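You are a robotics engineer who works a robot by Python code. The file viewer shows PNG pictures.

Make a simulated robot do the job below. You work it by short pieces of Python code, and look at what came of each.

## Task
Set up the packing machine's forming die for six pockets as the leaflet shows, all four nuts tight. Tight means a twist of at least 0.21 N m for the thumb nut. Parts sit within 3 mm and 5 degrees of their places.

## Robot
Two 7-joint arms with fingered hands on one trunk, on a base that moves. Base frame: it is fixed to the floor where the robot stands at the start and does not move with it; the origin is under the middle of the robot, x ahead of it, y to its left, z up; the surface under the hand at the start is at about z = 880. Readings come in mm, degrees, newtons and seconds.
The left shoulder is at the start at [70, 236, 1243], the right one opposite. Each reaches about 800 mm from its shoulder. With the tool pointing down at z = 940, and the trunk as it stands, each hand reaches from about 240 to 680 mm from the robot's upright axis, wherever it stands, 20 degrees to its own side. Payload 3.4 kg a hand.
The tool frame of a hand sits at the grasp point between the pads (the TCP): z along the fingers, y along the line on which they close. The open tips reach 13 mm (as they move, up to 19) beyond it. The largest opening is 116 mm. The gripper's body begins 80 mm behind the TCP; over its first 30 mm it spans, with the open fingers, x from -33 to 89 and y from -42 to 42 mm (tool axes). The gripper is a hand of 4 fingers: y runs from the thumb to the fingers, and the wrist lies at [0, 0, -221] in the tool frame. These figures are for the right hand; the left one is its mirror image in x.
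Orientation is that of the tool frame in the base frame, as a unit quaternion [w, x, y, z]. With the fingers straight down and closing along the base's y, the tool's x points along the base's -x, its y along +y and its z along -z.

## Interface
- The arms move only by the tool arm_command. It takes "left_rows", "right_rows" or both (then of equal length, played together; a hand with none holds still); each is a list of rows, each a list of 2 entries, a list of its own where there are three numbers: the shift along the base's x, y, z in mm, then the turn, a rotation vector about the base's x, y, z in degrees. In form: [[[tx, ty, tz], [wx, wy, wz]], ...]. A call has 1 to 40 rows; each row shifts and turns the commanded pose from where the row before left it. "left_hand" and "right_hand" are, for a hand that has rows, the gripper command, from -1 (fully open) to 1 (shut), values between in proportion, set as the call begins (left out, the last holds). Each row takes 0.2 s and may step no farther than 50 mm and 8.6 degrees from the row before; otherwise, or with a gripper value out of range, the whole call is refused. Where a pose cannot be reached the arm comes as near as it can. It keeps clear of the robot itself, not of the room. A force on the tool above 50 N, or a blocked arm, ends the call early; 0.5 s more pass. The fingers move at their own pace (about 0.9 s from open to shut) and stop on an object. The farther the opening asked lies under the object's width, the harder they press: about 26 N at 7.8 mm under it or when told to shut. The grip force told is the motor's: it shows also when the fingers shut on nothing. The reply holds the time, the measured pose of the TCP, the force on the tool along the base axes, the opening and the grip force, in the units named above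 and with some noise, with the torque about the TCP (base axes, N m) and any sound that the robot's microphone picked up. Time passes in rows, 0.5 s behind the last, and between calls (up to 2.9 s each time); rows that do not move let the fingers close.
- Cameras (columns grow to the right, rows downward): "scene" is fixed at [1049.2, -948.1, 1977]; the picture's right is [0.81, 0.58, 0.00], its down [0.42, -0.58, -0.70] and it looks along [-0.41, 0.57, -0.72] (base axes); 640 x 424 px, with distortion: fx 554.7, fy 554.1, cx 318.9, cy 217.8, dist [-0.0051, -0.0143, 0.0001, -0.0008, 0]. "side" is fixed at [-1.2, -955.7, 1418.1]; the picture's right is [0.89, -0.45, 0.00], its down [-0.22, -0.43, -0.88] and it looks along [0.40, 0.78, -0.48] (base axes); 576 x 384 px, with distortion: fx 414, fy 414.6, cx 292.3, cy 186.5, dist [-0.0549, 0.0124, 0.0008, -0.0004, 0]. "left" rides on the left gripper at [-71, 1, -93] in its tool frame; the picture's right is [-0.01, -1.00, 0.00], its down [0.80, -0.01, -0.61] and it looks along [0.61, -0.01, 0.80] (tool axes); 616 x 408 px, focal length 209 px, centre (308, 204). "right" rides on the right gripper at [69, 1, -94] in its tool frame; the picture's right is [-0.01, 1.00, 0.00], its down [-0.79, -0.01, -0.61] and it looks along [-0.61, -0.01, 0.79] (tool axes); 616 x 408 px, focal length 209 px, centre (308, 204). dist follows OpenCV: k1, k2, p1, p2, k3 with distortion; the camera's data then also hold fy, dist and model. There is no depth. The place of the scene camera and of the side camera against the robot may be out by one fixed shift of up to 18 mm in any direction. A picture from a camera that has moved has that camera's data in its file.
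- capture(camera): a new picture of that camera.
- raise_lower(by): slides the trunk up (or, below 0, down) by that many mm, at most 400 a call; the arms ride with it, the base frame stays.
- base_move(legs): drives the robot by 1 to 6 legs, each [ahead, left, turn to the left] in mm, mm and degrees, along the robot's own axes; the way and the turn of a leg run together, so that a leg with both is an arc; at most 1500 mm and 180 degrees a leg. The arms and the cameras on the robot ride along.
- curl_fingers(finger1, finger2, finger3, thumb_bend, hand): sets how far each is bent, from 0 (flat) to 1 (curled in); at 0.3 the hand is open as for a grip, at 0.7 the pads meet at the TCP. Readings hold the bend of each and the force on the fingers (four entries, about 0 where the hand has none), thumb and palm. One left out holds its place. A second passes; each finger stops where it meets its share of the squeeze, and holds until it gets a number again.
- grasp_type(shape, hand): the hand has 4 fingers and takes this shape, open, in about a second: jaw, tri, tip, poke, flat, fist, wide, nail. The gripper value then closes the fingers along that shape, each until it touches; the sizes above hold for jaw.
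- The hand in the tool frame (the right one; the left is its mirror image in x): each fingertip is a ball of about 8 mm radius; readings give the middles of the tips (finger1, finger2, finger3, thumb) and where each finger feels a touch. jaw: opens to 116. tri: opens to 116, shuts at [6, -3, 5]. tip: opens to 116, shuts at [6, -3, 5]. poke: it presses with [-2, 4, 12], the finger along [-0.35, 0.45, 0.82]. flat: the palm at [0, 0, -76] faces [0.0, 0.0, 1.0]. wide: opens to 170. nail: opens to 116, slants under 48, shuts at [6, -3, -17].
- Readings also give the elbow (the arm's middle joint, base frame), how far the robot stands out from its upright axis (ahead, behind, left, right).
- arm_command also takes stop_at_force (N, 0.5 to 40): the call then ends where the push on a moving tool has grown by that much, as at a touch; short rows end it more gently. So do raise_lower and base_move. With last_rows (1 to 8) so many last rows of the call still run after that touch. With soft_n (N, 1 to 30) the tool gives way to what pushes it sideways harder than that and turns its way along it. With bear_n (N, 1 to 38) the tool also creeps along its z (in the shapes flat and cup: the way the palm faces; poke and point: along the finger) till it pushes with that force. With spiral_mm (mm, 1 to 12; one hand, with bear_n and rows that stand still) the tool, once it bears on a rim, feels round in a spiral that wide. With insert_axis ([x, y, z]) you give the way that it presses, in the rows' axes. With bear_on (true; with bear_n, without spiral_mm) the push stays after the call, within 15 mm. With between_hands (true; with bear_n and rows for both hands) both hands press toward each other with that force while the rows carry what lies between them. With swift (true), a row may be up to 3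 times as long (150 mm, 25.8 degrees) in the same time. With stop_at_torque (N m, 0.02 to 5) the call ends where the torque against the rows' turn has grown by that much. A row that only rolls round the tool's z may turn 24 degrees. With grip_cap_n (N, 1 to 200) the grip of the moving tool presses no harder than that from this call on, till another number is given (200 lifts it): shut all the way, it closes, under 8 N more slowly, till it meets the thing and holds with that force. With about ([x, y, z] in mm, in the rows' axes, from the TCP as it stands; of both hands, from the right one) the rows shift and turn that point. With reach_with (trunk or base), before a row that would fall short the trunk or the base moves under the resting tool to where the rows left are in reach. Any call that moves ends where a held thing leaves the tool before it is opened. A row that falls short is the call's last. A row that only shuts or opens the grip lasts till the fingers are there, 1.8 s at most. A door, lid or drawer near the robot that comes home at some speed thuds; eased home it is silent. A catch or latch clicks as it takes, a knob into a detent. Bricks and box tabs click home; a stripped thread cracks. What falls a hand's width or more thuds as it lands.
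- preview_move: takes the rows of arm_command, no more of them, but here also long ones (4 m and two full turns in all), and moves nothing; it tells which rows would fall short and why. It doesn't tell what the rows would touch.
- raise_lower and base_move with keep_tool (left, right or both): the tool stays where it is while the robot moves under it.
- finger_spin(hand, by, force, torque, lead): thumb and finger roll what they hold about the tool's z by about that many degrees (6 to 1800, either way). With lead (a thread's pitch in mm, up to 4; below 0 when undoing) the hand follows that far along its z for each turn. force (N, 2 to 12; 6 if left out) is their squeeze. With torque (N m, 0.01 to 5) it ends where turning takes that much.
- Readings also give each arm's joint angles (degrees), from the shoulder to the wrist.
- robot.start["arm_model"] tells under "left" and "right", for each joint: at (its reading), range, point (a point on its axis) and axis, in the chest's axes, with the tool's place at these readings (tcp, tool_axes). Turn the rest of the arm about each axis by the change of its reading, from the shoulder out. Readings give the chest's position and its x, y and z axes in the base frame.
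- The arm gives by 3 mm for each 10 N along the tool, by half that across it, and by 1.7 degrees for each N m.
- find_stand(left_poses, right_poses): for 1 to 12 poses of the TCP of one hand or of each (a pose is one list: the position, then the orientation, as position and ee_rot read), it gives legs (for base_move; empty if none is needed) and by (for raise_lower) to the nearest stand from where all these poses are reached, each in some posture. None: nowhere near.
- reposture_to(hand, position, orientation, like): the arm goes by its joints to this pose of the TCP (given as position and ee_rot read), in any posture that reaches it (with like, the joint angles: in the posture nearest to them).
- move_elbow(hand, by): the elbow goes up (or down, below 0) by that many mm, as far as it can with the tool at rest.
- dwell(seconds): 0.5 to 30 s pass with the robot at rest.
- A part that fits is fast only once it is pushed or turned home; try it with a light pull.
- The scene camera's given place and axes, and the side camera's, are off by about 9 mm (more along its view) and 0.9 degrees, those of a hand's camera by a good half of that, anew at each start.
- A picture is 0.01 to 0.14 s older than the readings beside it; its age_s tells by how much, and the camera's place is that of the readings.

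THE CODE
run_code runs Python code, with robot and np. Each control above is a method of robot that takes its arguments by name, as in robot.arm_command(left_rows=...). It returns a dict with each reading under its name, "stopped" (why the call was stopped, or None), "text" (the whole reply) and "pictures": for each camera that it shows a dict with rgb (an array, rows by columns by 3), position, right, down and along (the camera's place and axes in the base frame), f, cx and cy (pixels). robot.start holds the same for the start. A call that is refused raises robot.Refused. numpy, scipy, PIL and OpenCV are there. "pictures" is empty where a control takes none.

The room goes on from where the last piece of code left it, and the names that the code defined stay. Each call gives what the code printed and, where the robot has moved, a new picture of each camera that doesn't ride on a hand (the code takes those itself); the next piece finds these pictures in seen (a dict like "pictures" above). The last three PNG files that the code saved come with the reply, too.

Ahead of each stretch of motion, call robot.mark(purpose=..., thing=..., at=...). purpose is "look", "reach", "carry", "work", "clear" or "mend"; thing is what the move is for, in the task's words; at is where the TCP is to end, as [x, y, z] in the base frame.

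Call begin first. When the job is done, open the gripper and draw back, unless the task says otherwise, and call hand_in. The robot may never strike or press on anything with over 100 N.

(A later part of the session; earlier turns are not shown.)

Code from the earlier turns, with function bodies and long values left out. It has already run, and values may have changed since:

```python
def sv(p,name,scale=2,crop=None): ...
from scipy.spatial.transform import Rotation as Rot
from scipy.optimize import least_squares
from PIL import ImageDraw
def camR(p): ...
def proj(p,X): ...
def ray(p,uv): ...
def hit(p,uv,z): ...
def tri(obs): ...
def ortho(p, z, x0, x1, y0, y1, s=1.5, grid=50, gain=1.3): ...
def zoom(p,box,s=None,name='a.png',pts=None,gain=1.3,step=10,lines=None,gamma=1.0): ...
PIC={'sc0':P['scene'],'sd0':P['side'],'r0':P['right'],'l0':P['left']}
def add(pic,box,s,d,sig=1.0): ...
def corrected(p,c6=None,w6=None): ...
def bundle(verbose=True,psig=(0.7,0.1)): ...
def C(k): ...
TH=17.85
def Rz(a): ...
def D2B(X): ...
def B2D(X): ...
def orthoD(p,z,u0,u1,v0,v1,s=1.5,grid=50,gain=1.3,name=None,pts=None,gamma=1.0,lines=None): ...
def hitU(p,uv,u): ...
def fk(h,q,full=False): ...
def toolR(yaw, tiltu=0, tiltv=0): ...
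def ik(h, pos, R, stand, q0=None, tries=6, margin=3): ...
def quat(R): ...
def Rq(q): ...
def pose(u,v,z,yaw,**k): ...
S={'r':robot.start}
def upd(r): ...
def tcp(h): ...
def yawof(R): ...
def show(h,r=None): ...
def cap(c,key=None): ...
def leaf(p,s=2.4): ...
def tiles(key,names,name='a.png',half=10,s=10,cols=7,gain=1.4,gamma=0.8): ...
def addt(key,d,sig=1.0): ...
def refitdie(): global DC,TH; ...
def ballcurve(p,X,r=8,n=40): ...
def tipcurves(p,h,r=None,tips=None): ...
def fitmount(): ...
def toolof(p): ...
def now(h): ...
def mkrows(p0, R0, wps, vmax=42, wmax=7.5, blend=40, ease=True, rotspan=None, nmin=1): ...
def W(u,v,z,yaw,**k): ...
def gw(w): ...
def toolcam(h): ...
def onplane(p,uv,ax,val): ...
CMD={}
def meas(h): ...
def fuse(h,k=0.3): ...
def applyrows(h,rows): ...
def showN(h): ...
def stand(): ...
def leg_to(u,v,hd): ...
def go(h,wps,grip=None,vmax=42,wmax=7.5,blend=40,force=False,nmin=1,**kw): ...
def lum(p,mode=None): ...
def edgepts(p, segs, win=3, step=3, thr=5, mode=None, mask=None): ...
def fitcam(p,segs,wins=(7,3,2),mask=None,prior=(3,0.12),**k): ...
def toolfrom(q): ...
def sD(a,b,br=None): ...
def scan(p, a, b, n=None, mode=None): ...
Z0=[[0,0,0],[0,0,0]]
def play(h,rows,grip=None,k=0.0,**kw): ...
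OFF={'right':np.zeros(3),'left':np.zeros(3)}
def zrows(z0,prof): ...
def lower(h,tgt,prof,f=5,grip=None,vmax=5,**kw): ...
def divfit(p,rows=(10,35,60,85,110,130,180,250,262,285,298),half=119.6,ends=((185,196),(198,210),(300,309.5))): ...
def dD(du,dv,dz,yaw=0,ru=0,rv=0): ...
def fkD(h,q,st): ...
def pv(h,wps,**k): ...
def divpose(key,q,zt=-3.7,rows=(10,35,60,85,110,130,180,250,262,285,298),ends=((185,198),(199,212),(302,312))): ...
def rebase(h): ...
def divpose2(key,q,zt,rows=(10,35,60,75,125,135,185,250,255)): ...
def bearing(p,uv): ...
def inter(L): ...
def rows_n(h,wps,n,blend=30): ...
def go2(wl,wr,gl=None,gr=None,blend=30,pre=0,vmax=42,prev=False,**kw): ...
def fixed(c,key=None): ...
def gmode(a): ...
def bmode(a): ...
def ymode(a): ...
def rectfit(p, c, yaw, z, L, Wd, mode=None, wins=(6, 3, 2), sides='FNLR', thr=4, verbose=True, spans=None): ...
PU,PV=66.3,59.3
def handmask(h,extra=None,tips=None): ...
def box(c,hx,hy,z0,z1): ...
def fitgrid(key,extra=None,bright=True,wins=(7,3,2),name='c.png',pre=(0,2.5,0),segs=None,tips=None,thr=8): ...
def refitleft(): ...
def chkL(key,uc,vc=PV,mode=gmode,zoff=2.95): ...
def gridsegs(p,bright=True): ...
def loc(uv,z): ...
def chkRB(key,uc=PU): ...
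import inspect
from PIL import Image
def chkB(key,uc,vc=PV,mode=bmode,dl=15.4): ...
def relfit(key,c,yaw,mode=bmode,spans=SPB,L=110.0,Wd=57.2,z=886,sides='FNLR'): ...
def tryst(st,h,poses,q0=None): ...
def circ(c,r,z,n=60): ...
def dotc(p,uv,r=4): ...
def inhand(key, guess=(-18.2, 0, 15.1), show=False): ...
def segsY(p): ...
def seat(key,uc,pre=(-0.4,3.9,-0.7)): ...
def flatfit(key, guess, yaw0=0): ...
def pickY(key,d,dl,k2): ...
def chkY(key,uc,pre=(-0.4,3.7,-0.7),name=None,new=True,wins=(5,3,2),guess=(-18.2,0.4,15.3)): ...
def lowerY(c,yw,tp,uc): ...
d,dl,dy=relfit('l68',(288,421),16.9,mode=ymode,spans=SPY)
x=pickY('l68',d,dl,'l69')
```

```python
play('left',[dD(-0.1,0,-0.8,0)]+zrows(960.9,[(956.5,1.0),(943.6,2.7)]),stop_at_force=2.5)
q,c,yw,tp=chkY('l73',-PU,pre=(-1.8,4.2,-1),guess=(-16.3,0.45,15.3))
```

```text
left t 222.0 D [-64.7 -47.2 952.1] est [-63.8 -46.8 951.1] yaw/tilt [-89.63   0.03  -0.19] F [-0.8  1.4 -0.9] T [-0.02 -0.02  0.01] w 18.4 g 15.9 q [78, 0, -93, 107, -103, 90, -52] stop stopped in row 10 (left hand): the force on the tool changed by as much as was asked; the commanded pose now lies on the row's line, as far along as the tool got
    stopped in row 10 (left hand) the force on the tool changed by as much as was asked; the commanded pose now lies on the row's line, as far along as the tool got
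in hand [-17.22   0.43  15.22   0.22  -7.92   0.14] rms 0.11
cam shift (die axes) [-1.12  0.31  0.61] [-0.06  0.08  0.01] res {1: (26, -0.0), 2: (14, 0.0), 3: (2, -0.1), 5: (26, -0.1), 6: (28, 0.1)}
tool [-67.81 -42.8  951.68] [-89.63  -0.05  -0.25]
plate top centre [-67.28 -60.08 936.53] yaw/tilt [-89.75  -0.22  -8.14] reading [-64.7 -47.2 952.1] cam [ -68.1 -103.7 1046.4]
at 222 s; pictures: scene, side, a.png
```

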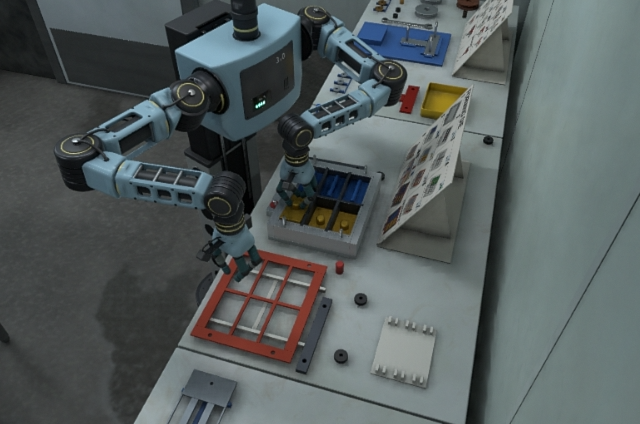

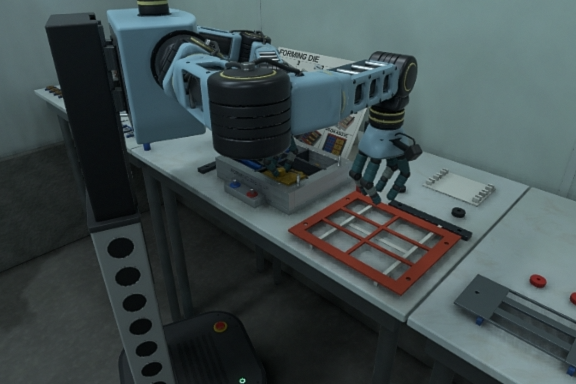

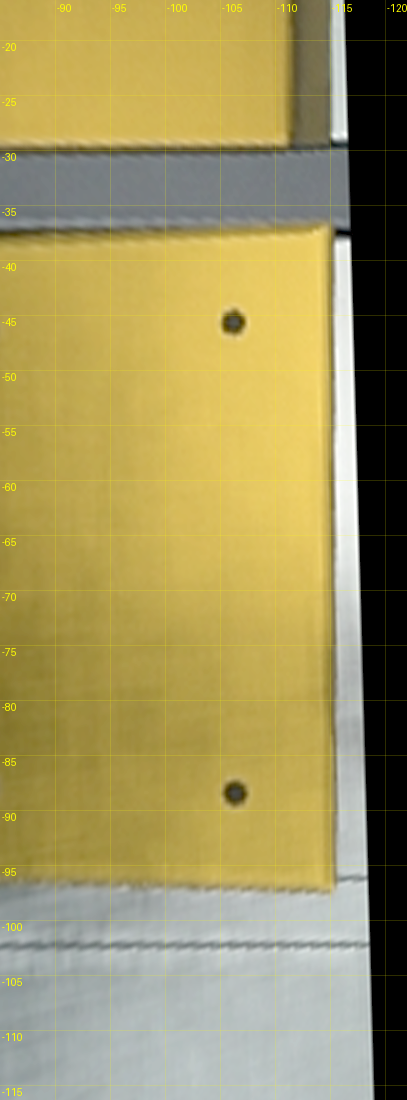

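```python
robot.mark(purpose='mend',thing='yellow insert caught on the pocket rim',at=D2B([-66,-48,953]).round(0).tolist())
play('left',[dD(0.25,1.2,0.3),Z0]+[dD(0,-2.89/4,2.4/4,0,8.1/4)]*4,stop_at_force=4)
q,c,yw,tp=chkY('l74',-PU,pre=(-2.6,4.4,-0.4),guess=(-17.2,0.43,15.2),name='c.png')
```

```text
left t 223.8 D [-65.6 -49.1 955.8] est [-63.6 -48.5 953.8] yaw/tilt [-89.62   0.09   8.11] F [ 0.1  0.3 -1.3] T [0.   0.01 0.  ] w 18.4 g 15.8 q [79, -6, -93, 98, -97, 96, -55] stop None
in hand [-16.78   0.48  15.38  -0.18  -4.92   0.33] rms 0.13
cam shift (die axes) [ 0.21 -0.33 -0.35] [-0.08  0.09 -0.01] res {1: (26, -0.1), 2: (14, -0.0), 3: (4, 0.1), 5: (26, -0.1), 6: (29, 0.1)}
tool [-68.07 -45.14 954.93] [-89.64  -0.     8.03]
plate top centre [-67.49 -59.59 937.35] yaw/tilt [-89.98   0.2    3.14] reading [-65.6 -49.1 955.8] cam [ -68.5 -119.  1039.9]
at 224 s; pictures: scene, side, c.png, a.png
```

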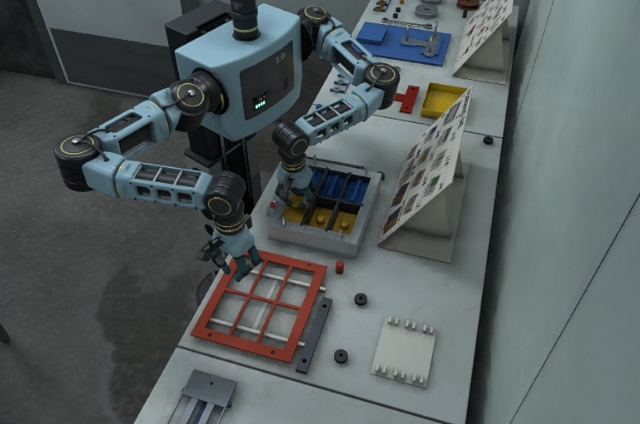

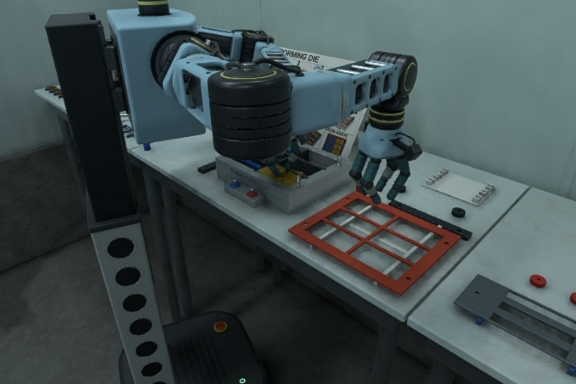

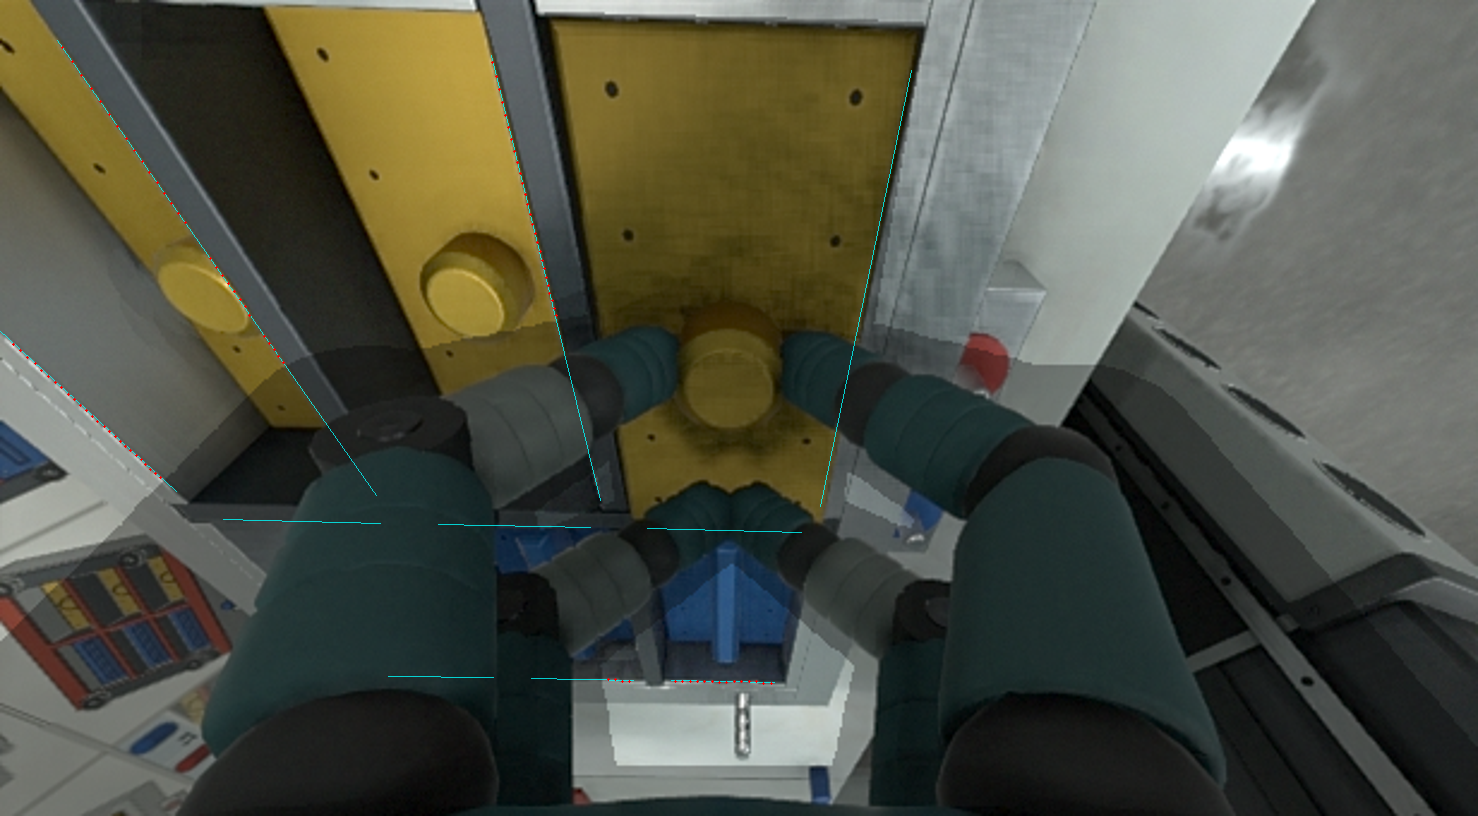

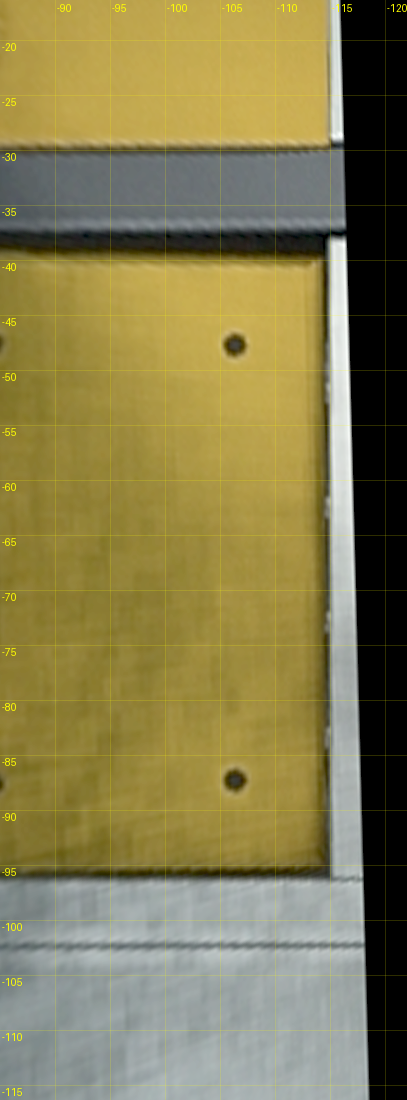

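```python
robot.mark(purpose='carry',thing='yellow insert to the near right pocket',at=D2B([-64,-47,945]).round(0).tolist())
play('left',[dD(0.15,0.55,-1.9,0,-1.5)]*2+[dD(0,0,-2.1)]*3,stop_at_force=3)
q,c,yw,tp=chkY('l75',-PU,pre=(-2.4,4.2,-0.6),guess=(-16.8,0.48,15.3))
```

```text
left t 225.3 D [-66.8 -46.4 945.9] est [-63.3 -47.4 943.7] yaw/tilt [-89.76   0.06   4.95] F [ 0.6 -0.2 -0.7] T [ 0.01  0.03 -0.02] w 18.3 g 15.5 q [78, -4, -94, 101, -100, 93, -54] stop None
in hand [-16.64   0.13  15.52  -1.37  -4.57   0.33] rms 0.17
cam shift (die axes) [ 1.31  3.47 -1.71] [-0.23 -0.47  0.04] res {0: (20, 0.1), 1: (21, -0.2), 2: (14, -0.0), 3: (2, 0.0), 5: (26, -0.3), 6: (27, 0.3)}
tool [-67.25 -39.13 943.34] [-89.67   0.53   4.72]
plate top centre [-66.88 -54.44 926.51] yaw/tilt [-90.11   1.91   0.15] reading [-66.8 -46.4 945.9] cam [ -68.6 -108.  1032.5]
at 225 s; pictures: scene, side, a.png
```

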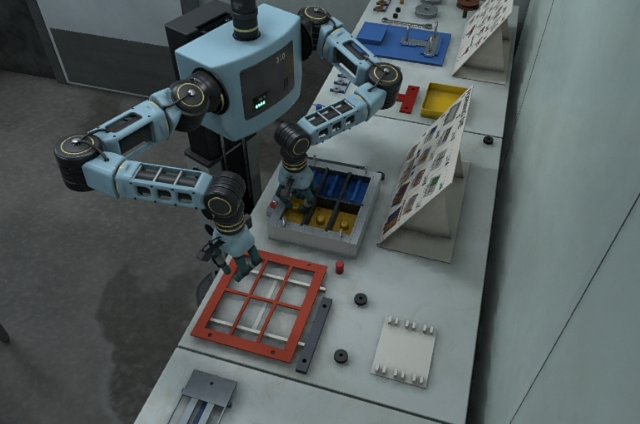

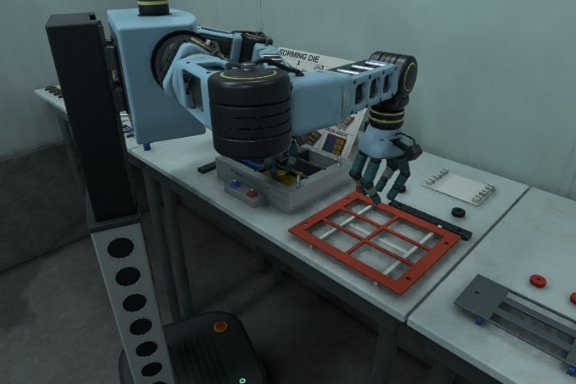

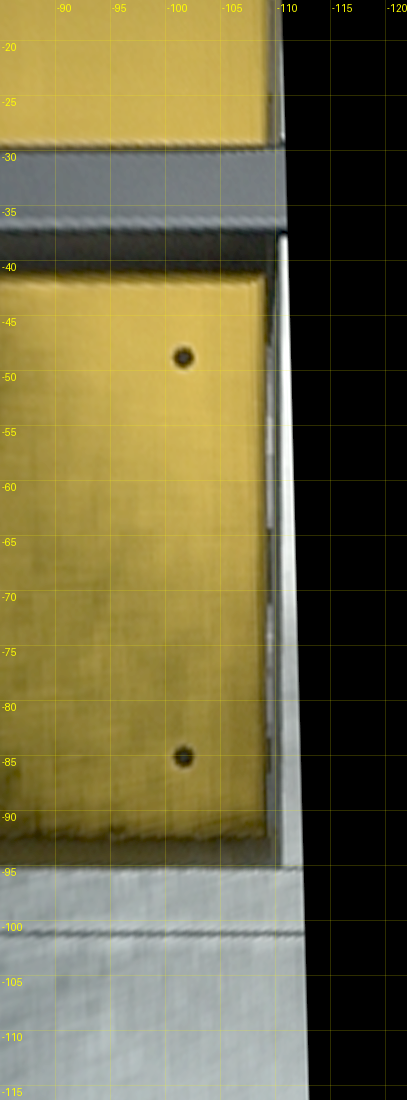

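```python
robot.mark(purpose='clear',thing='yellow insert',at=D2B([-66,-47,970]).round(0).tolist())
play('left',[Z0,Z0,dD(0,0,10),dD(0,0,15,0,-2)],grip=gw(26.5))
seat('l76',-PU,pre=(-1.8,4.0,-0.7))
rebase('left')
wp=[W(-55,-30,1003,-84),W(115,250,1003,-20),W(170,432,1003,25),W(330,455,990,80),W(396,454,950,90),W(396,454,922,90)]
print(pv('left',wp,blend=28,wmax=8.2))
```

```text
left t 227.4 D [-65.7 -49.2 970.5] est [-63.3 -47.4 968.7] yaw/tilt [-89.67   0.1    3.09] F [-0.6 -0.3  0.6] T [ 0.02 -0.02  0.03] w 27.9 g 0.1 q [80, -3, -91, 104, -98, 94, -53] stop None
cam shift (die axes) [ 0.35  2.88 -1.1 ] [-0.06 -0.19 -0.04] res {0: (29, 0.2), 1: (37, -0.1), 2: (13, -0.2), 3: (7, 0.1), 5: (29, -0.4), 6: (30, 0.3)}
tool [-66.79 -42.46 968.62] [-89.7    0.3    3.03]
seated plate top [-66.   -57.18 897.62  -1.76  -0.74   0.18] rms 0.08
26 every row is in reach
True
at 227 s; pictures: scene, side, b.png
```

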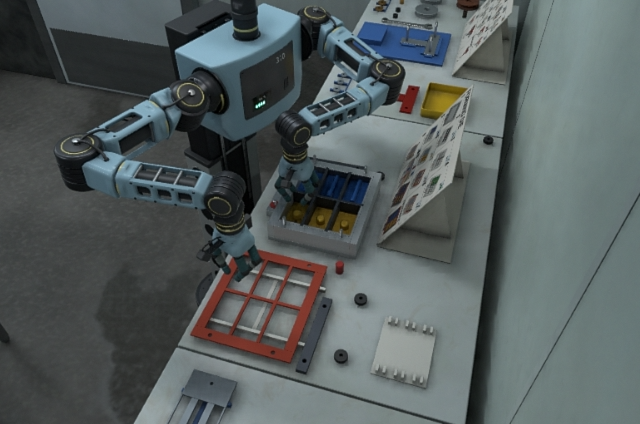

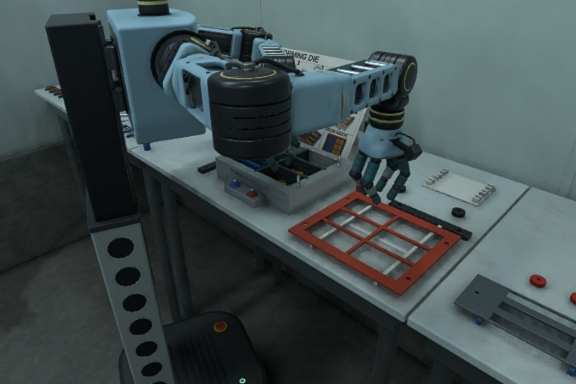

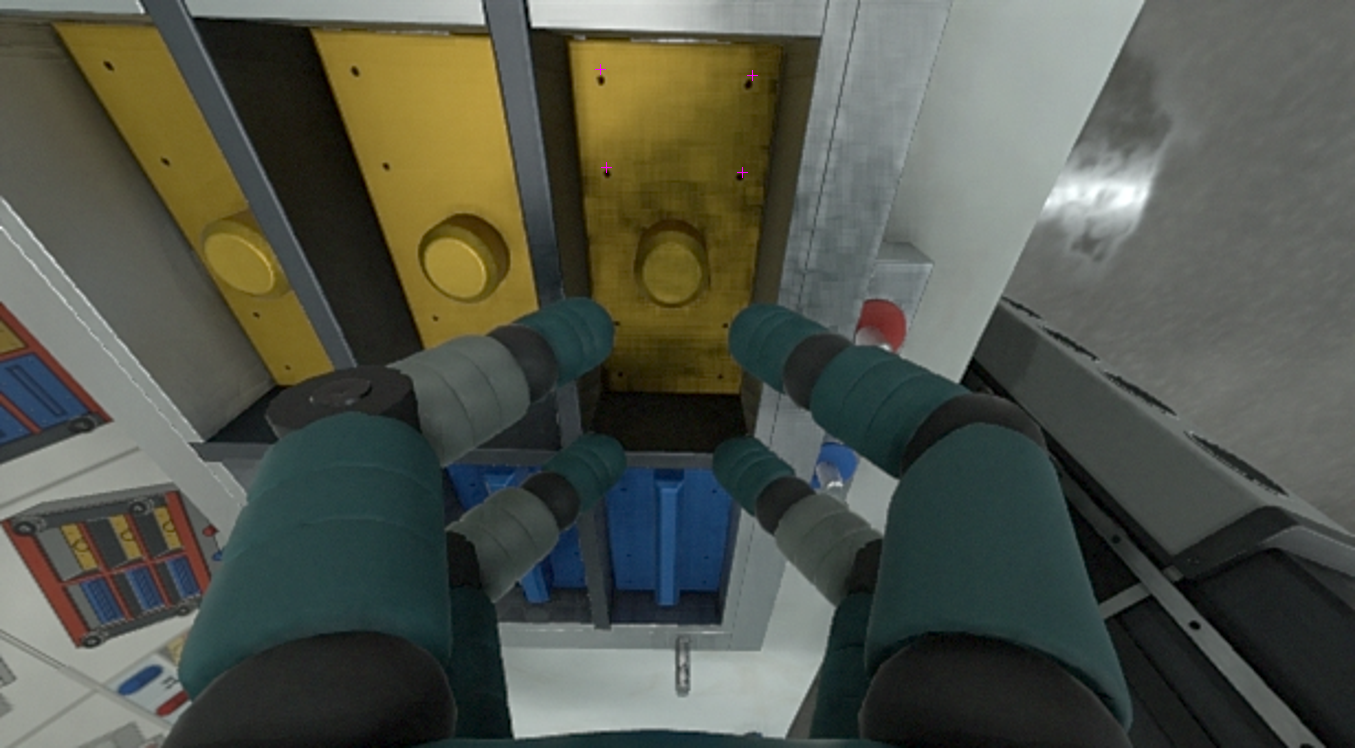

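```python
p=cap('right','r80');Image.fromarray(np.clip((PIC['r80']['rgb']/255.)**0.7*300,0,255).astype(np.uint8)).resize((1232,816)).save('a.png')
p=fixed('scene','s80');orthoD(p,895,-200,120,-500,-170,3,grid=20,name='b.png',gamma=0.8)
p=fixed('side','d80');zoom(p,(280,180,480,310),name='c.png',step=0,gamma=0.8)
q0=np.array(S['r']['right_joint angles'])
for st in [stand(),(-385,0,0,1246)]:
    print(st)
    for o in tryst(st,'right',[('fr',(-58,-336,898,90)),('fru',(-58,-336,990,90)),('mid',(0,-170,990,90)),('die',(0,0,990,90)),('died',(0,0,943,90)),('barR',(88,-385,893,90)),('barRd',(0,-130,950,180)),('barL',(-38,195,893,182)),('barLd',(0,130,950,180))],q0): print('  ',o)
```

```text
(np.float64(-295.446441900672), np.float64(138.5012109095214), np.float64(-20.26598981396105), np.float64(1236.8))
   ('fr', np.float64(0.0), [48, 81, -67, 114, -103, 76, 13])
   ('fru', np.float64(0.0), [56, 84, -60, 118, -94, 89, 13])
   ('mid', np.float64(0.0), [82, 58, -87, 124, -95, 90, 46])
   ('die', np.float64(0.0), [82, 26, -88, 121, -97, 92, 75])
   ('died', np.float64(0.0), [78, 26, -93, 120, -104, 88, 74])
   ('barR', np.float64(0.0), [76, 51, -91, 70, -94, 76, 0])
   ('barRd', np.float64(0.0), [82, 51, -95, 124, -100, 84, -37])
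   ('barL', np.float64(0.0), [57, -11, -93, 97, -121, 97, -5])
   ('barLd', np.float64(0.0), [63, -1, -84, 105, -115, 103, -9])
(-385, 0, 0, 1246)
   ('fr', np.float64(0.0), [44, 88, -70, 128, -108, 71, 43])
   ('fru', np.float64(0.0), [52, 94, -61, 134, -94, 82, 41])
   ('mid', np.float64(0.0), [65, 53, -71, 123, -102, 98, 67])
   ('die', np.float64(0.0), [80, 19, -87, 105, -99, 92, 85])
   ('died', np.float64(0.0), [76, 19, -91, 103, -104, 88, 84])
   ('barR', np.float64(0.0), [72, 66, -91, 89, -97, 73, 24])
   ('barRd', np.float64(0.0), [81, 46, -94, 119, -101, 84, -16])
   ('barL', np.float64(13.3), [64, -18, -90, 67, -116, 85, -7])
   ('barLd', np.float64(0.0), [79, -8, -93, 76, -100, 86, -5])
at 227 s; pictures: a.png, b.png, c.png
```

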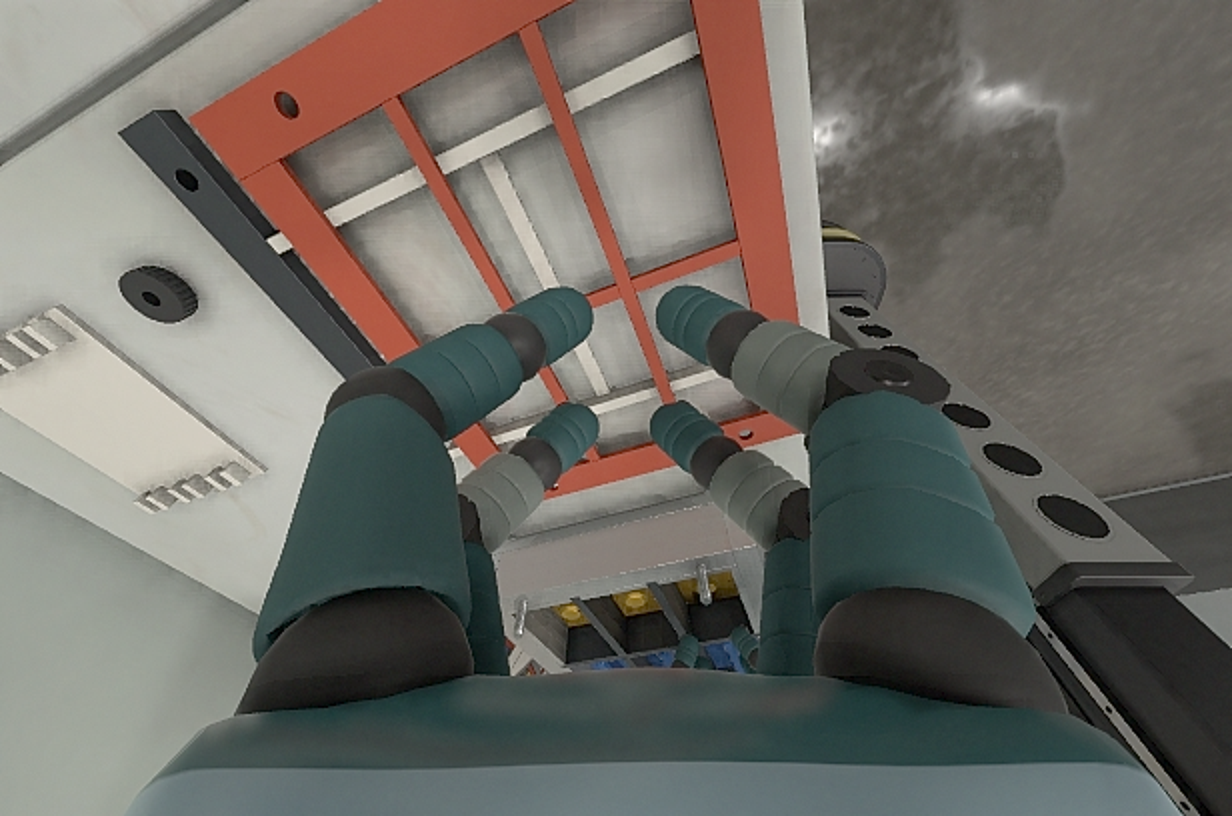

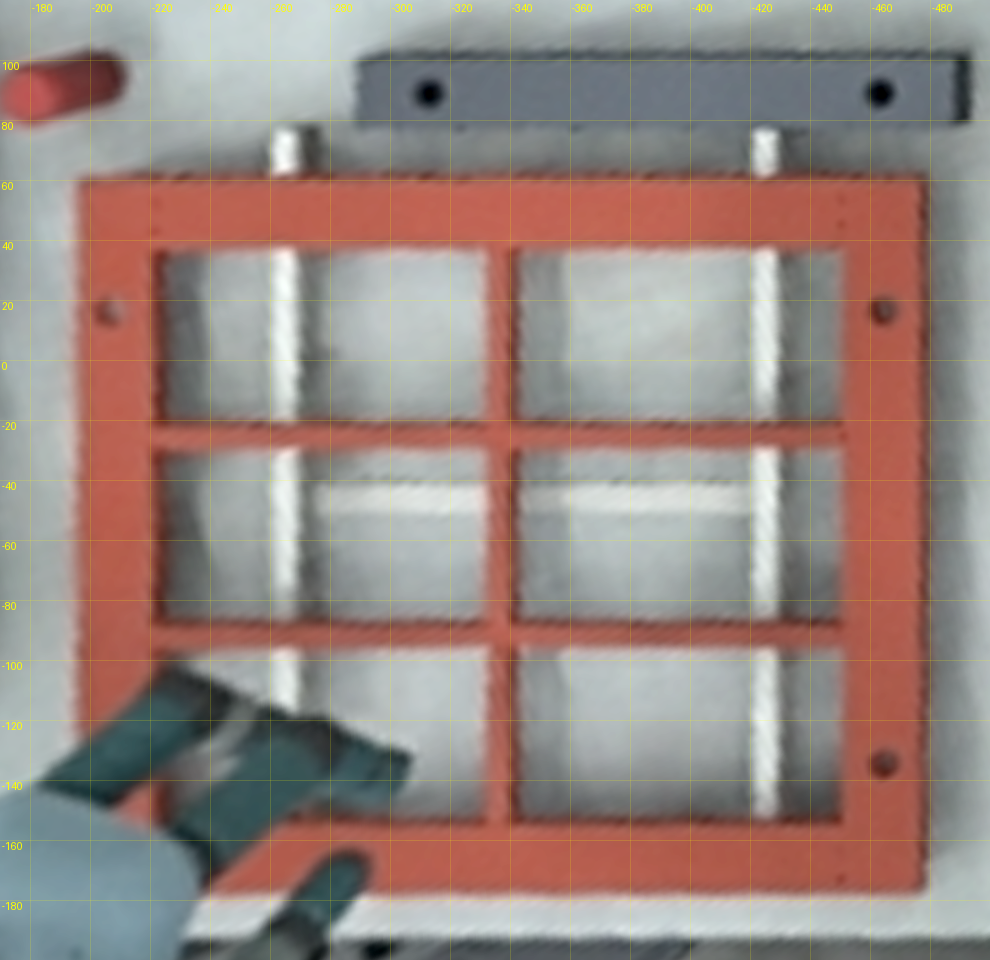

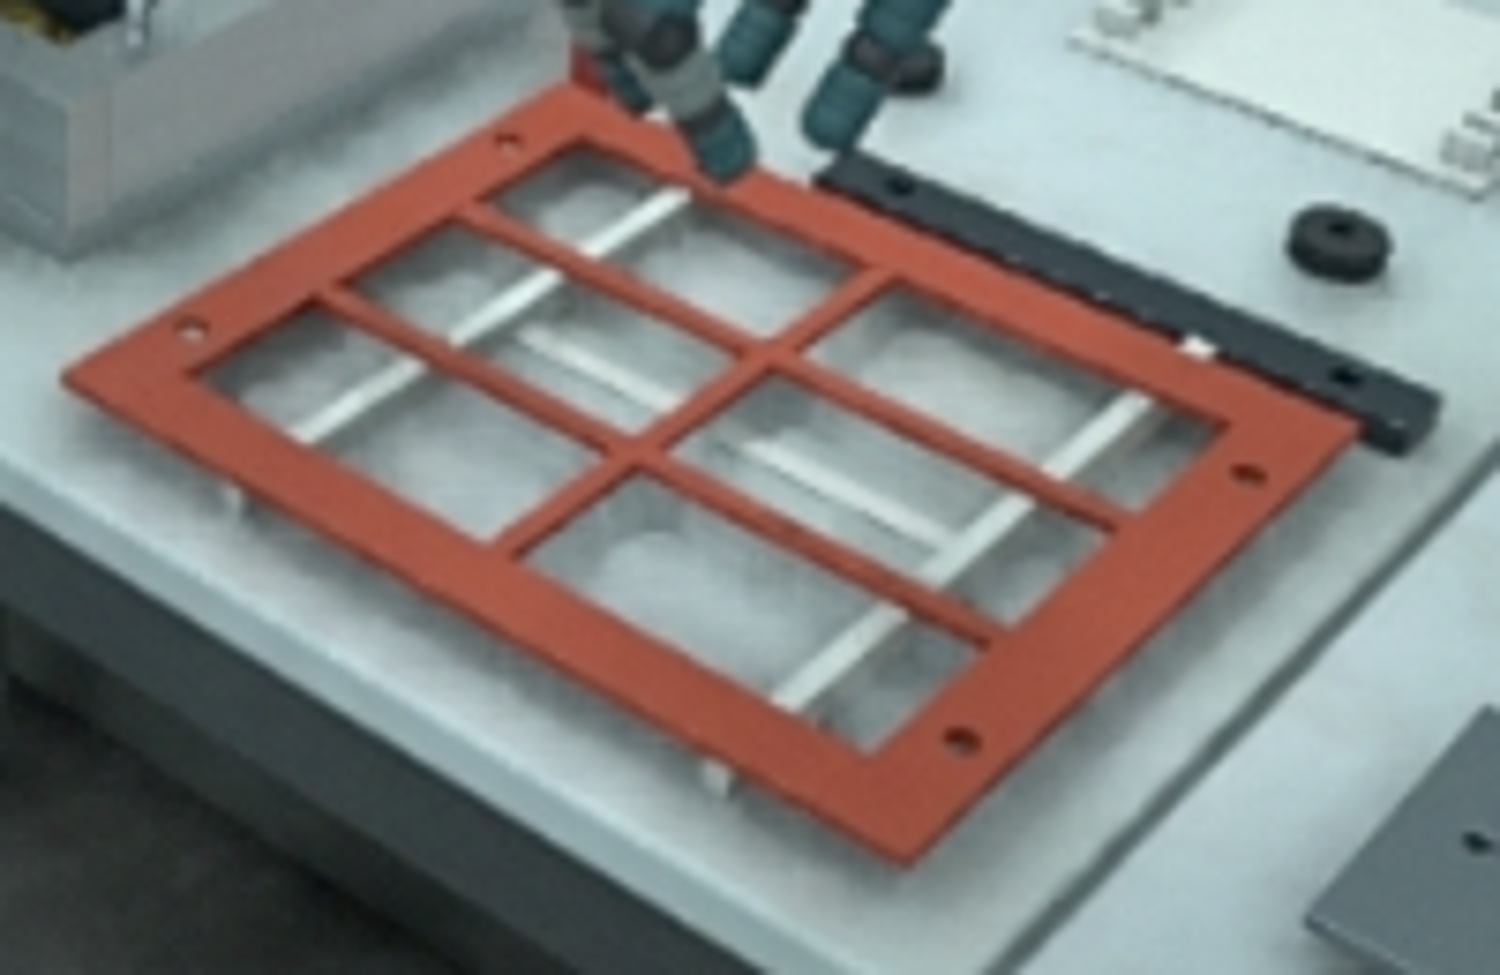

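```python
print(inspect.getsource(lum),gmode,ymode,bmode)
p=C('r80');orthoD(p,895,-185,110,-500,-300,4.2,grid=10,name='a.png',gamma=0.7)
print(B2D(p['position']))
```

```text
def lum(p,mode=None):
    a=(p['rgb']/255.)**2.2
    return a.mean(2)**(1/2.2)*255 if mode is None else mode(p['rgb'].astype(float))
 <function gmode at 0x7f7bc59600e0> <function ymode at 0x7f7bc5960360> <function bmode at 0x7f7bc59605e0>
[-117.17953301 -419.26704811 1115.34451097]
at 227 s; pictures: a.png
```

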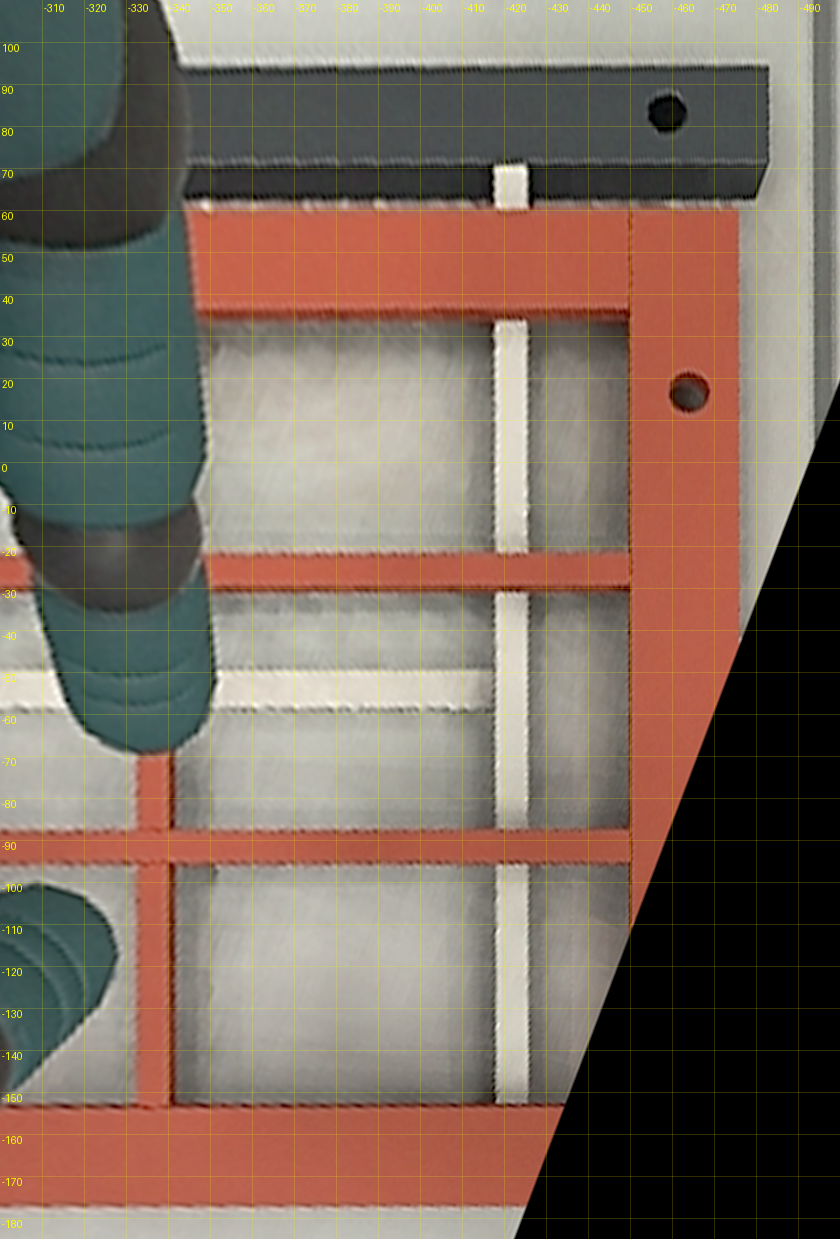

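```python
rmode=lambda a:a[...,0]-a[...,1]
FT=4.0
def framesegs(camL):
    E=[]
    for a0,a1 in[(-95.3,-37.15),(-29.15,29.15),(37.15,95.3)]:
        for b0,b1 in[(-114.6,-4),(4,114.6)]:
            E+=[((a0,b0+5),(a0,b1-5),(-1,0)),((a1,b0+5),(a1,b1-5),(1,0)),((a0+5,b0),(a1-5,b0),(0,-1)),((a0+5,b1),(a1-5,b1),(0,1))]
    for s in(-1,1): E+=[((s*119.6,-135),(s*119.6,135),(-s,0)),((-115,s*140.6),(115,s*140.6),(0,-s))]
    out=[]
    for A,B,n in E:
        z=-FT if (camL[:2]-np.array(A))@np.array(n)<0 else 0
        out.append((np.array([*A,z]),np.array([*B,z]),np.array([*n,0.])))
    return out
def framefit(p,c0,R0,mask,wins=(6,3,2),name=None,flat=False):
    # c0,R0: frame's top centre and axes in p's coordinates
    x=np.zeros(6);T=lambda x:(c0+x[:3],Rot.from_rotvec(np.radians(x[3:])).as_matrix()@R0)
    for win in wins:
        c,R=T(x);L=framesegs(R.T@(p['position']-c));sg=[(c+R@A,c+R@B,R@n) for A,B,n in L]
        E=edgepts(p,sg,win,mode=rmode,mask=mask,thr=8);XL=np.array([R.T@(e[0]-c) for e in E]);U=np.array([e[1] for e in E]);N=np.array([e[2] for e in E])
        def f(x):
            c,R=T(x);return np.concatenate([((proj(p,XL@R.T+c)-U)*N).sum(1)/0.3,x[3:5]/(0.02 if flat else 5)])
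        s=least_squares(f,x,loss='soft_l1');x=s.x
    c,R=T(x)
    if name:
        im=zoom(p,(0,0,616,340),2.4,None,step=0,gamma=0.7,lines=[proj(p,np.array([c+R@A,c+R@B])) for A,B,n in L if min((c+R@A-p['position'])@p['along'],(c+R@B-p['position'])@p['along'])>5]);d=ImageDraw.Draw(im)
        for e in E: d.ellipse([e[1][0]*2.4-1,e[1][1]*2.4-1,e[1][0]*2.4+1,e[1][1]*2.4+1],fill=(255,255,0))
        im.save(name)
    print('n',len(E),'rms',(0.3*np.sqrt(np.median(s.fun**2))).round(2));return c,R
def rpy(R): return np.degrees(Rot.from_matrix(Rz(TH).T@R).as_rotvec()).round(2)
c,R=framefit(C('r80'),D2B([-58.5,-336.5,894.5]),Rz(TH),handmask('right'),flat=True);print(B2D(c).round(2),rpy(R))
rebase('right');print(B2D(CMD['right'][0]),OFF)
robot.mark(purpose='reach',thing='far thumb nut (left hand) and red frame (right hand)',at=D2B([398,455,895]).round(0).tolist())
cf=B2D(c)
go2(wp,[W(cf[0],cf[1],960,90+rpy(R)[2]),W(cf[0],cf[1],925,90+rpy(R)[2])],gl=gw(48),gr=gw(88),blend=28)
cap('left','l81');cap('right','r81')
for k,n in(('l81','a.png'),('r81','b.png')): Image.fromarray(np.clip((PIC[k]['rgb']/255.)**0.7*300,0,255).astype(np.uint8)).resize((1232,816)).save(n)
```

```text
n 391 rms 0.25
[ -58.35 -335.89  894.23] [0.02 0.07 0.08]
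[ -96.53010068 -357.11669115 1019.76739927] {'right': array([-0.52566666,  2.56391781,  0.        ]), 'left': array([ 0.730405  ,  0.66068793, -1.        ])}
left t 234.2 D [393.7 460.7 922.8] est [393.7 460.7 922.8] yaw/tilt [89.72 -0.11  0.28] F [ 0.  -1.5  0.6] T [ 0.01  0.02 -0.04] w 47.3 g 0.1 q [73, 53, -78, 40, -96, 82, 7] stop None
right t 234.2 D [ -57.5 -336.5  925.9] est [ -58.1 -336.1  925.3] yaw/tilt [89.82  0.02 -0.17] F [0.1 0.7 0.9] T [-0.05 -0.02 -0.01] w 87.6 g 0.1 q [49, 83, -64, 117, -101, 79, 13] stop None
at 234 s; pictures: scene, side, a.png, b.png
```

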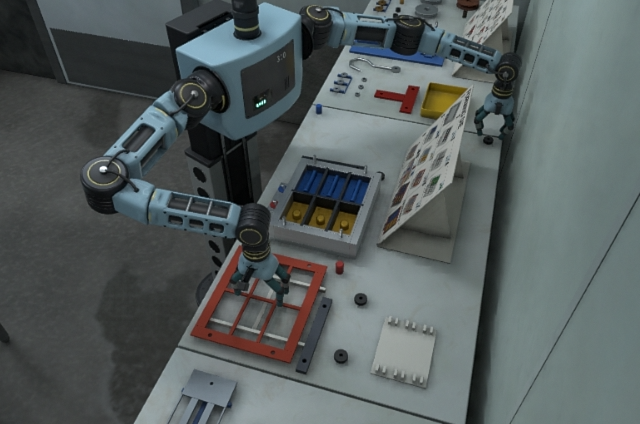

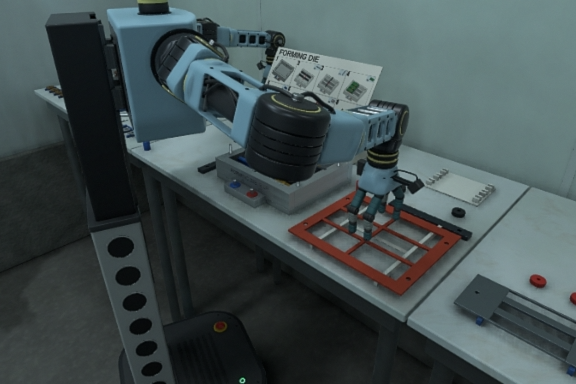

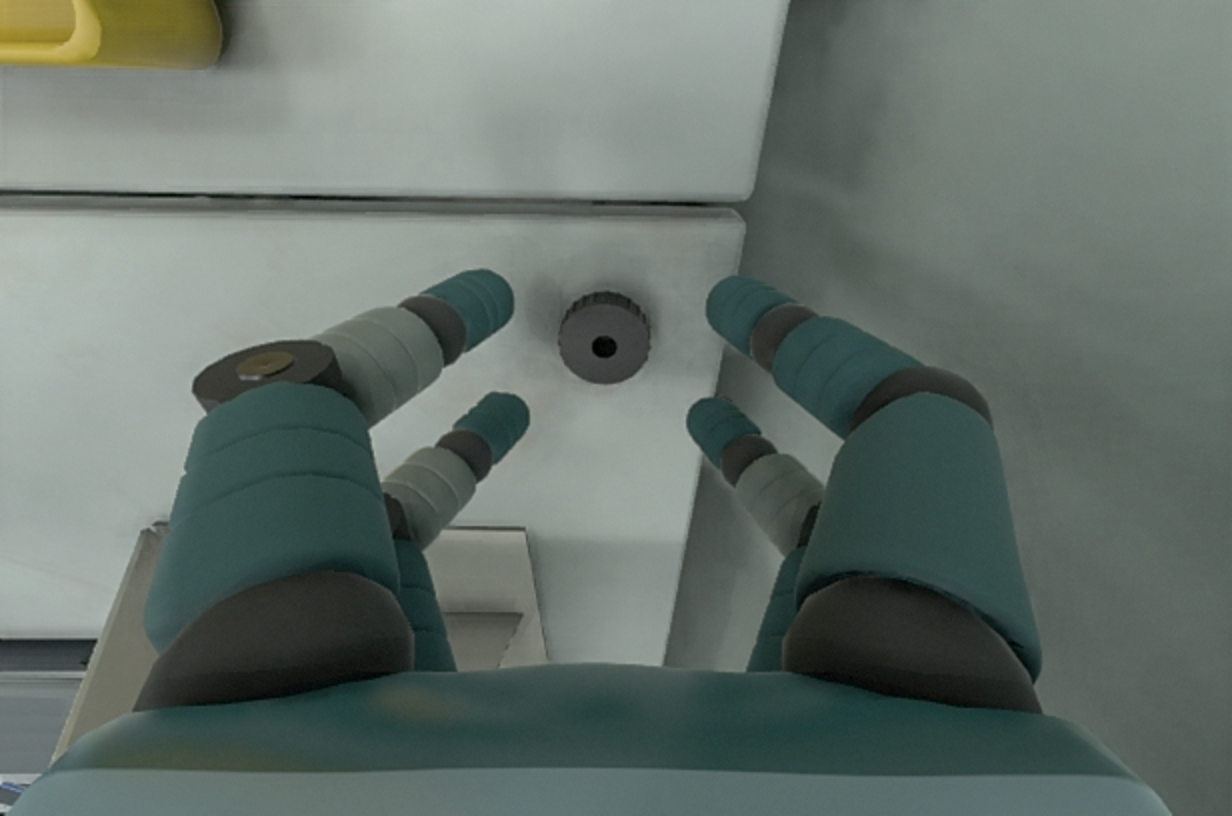

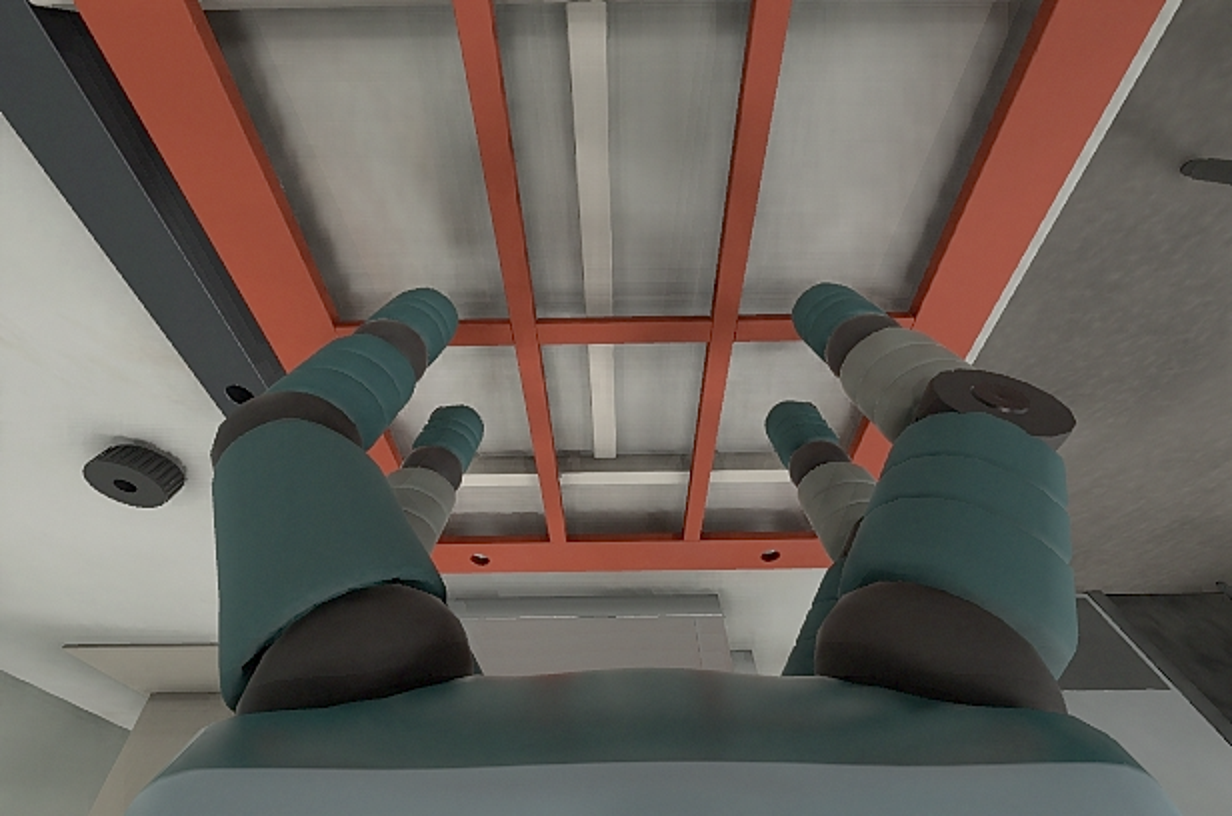

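```python
def ring(c,r,R=np.eye(3),n=72):
    a=np.linspace(0,2*np.pi,n,endpoint=False);return c+(np.stack([r*np.cos(a),r*np.sin(a),0*a],-1))@R.T
def silpts(p,c,r,H,R=np.eye(3),n=90):
    # silhouette samples (local coords) of a cylinder: top centre c, axis R[:,2] pointing from top to bottom
    a=np.linspace(0,2*np.pi,n,endpoint=False);e=np.stack([np.cos(a),np.sin(a),0*a],-1);cl=R.T@(p['position']-c)
    vis=((cl-e*r)*e).sum(1)>0
    return e,vis
def cylfit(key,g,r=16,H=13,free=(0,1,2),wins=(6,3,2),mask=None,name=None,mode=None,sign=1,R=np.eye(3),p=None):
    # in the tool frame (z down); x=(cx,cy,ztop,r,H)
    if p is None: p=toolcam(PIC[key]['cam']);p['rgb']=PIC[key]['rgb']
    x=np.array([*g,r,H],float);free=list(free)
    def P(x,e,vis): return x[:3]+(e*x[3]+np.outer(vis*x[4],[0,0,1]))@R.T
    for win in wins:
        e,vis=silpts(p,x[:3],x[3],x[4],R);X=P(x,e,vis);t=np.cross(e,[0,0,1])@R.T
        sg=[(X[i]-t[i]*0.2,X[i]+t[i]*0.2,None if sign is None else sign*(R@e[i])) for i in range(len(X))]
        E=edgepts(p,sg,win,mode=mode,mask=mask,thr=4);K=np.array([q[3] for q in E]);U=np.array([q[1] for q in E]);N=np.array([q[2] for q in E])
        def f(y):
            z=x.copy();z[free]=y;return ((proj(p,P(z,e[K],vis[K]))-U)*N).sum(1)/0.3
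        s=least_squares(f,x[free],loss='cauchy');x[free]=s.x
    print('cyl',x.round(2),'n',len(K)//2,'med',(0.3*np.median(np.abs(s.fun))).round(2))
    if name:
        uv=proj(p,x[:3]);bx=(int(uv[0])-50,int(uv[1])-50,int(uv[0])+50,int(uv[1])+45)
        zoom(p,bx,9,name,step=0,gamma=0.6,lines=[proj(p,ring(x[:3],x[3],R)),proj(p,ring(x[:3]+R[:,2]*x[4],x[3],R)),proj(p,ring(x[:3],4,R))])
    return x
tp,tR=toolof(PIC['l81']);tc=toolcam('left');zt=tp[2]-1.5-892.4
d_=ray(tc,np.array([302,173.5]));g=tc['position']+d_*(zt-tc['position'][2])/d_[2];print(g)
xn=cylfit('l81',g,free=(0,1,3,4),name='a.png')
def frameT(key,g,flat=False,name=None,R0=None):
    tc=toolcam('right');tc['rgb']=PIC[key]['rgb']
    if R0 is None: R0=toolR(90).T@Rz(TH)
    c,R=framefit(tc,np.array(g,float),R0,handmask('right'),name=name,flat=flat);print('frame in tool',c.round(2),np.degrees(Rot.from_matrix(R@(toolR(90).T@Rz(TH)).T).as_rotvec()).round(2));return c,R
cF,RF=frameT('r81',(0,0,31),name='b.png');print(B2D(toolof(PIC['r81'])[0]).round(1),yawof(toolof(PIC['r81'])[1]).round(2))
```

```text
[ 7.06221548  2.03357659 28.92382795]
cyl [ 6.8   1.89 28.92 15.32  9.13] n 90 med 0.09
n 523 rms 0.2
frame in tool [ 0.86  0.06 30.67] [ 0.   -0.12 -0.16]
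[ -57.5 -336.5  925.9] [89.82  0.02 -0.17]
at 234 s; pictures: a.png, b.png
```

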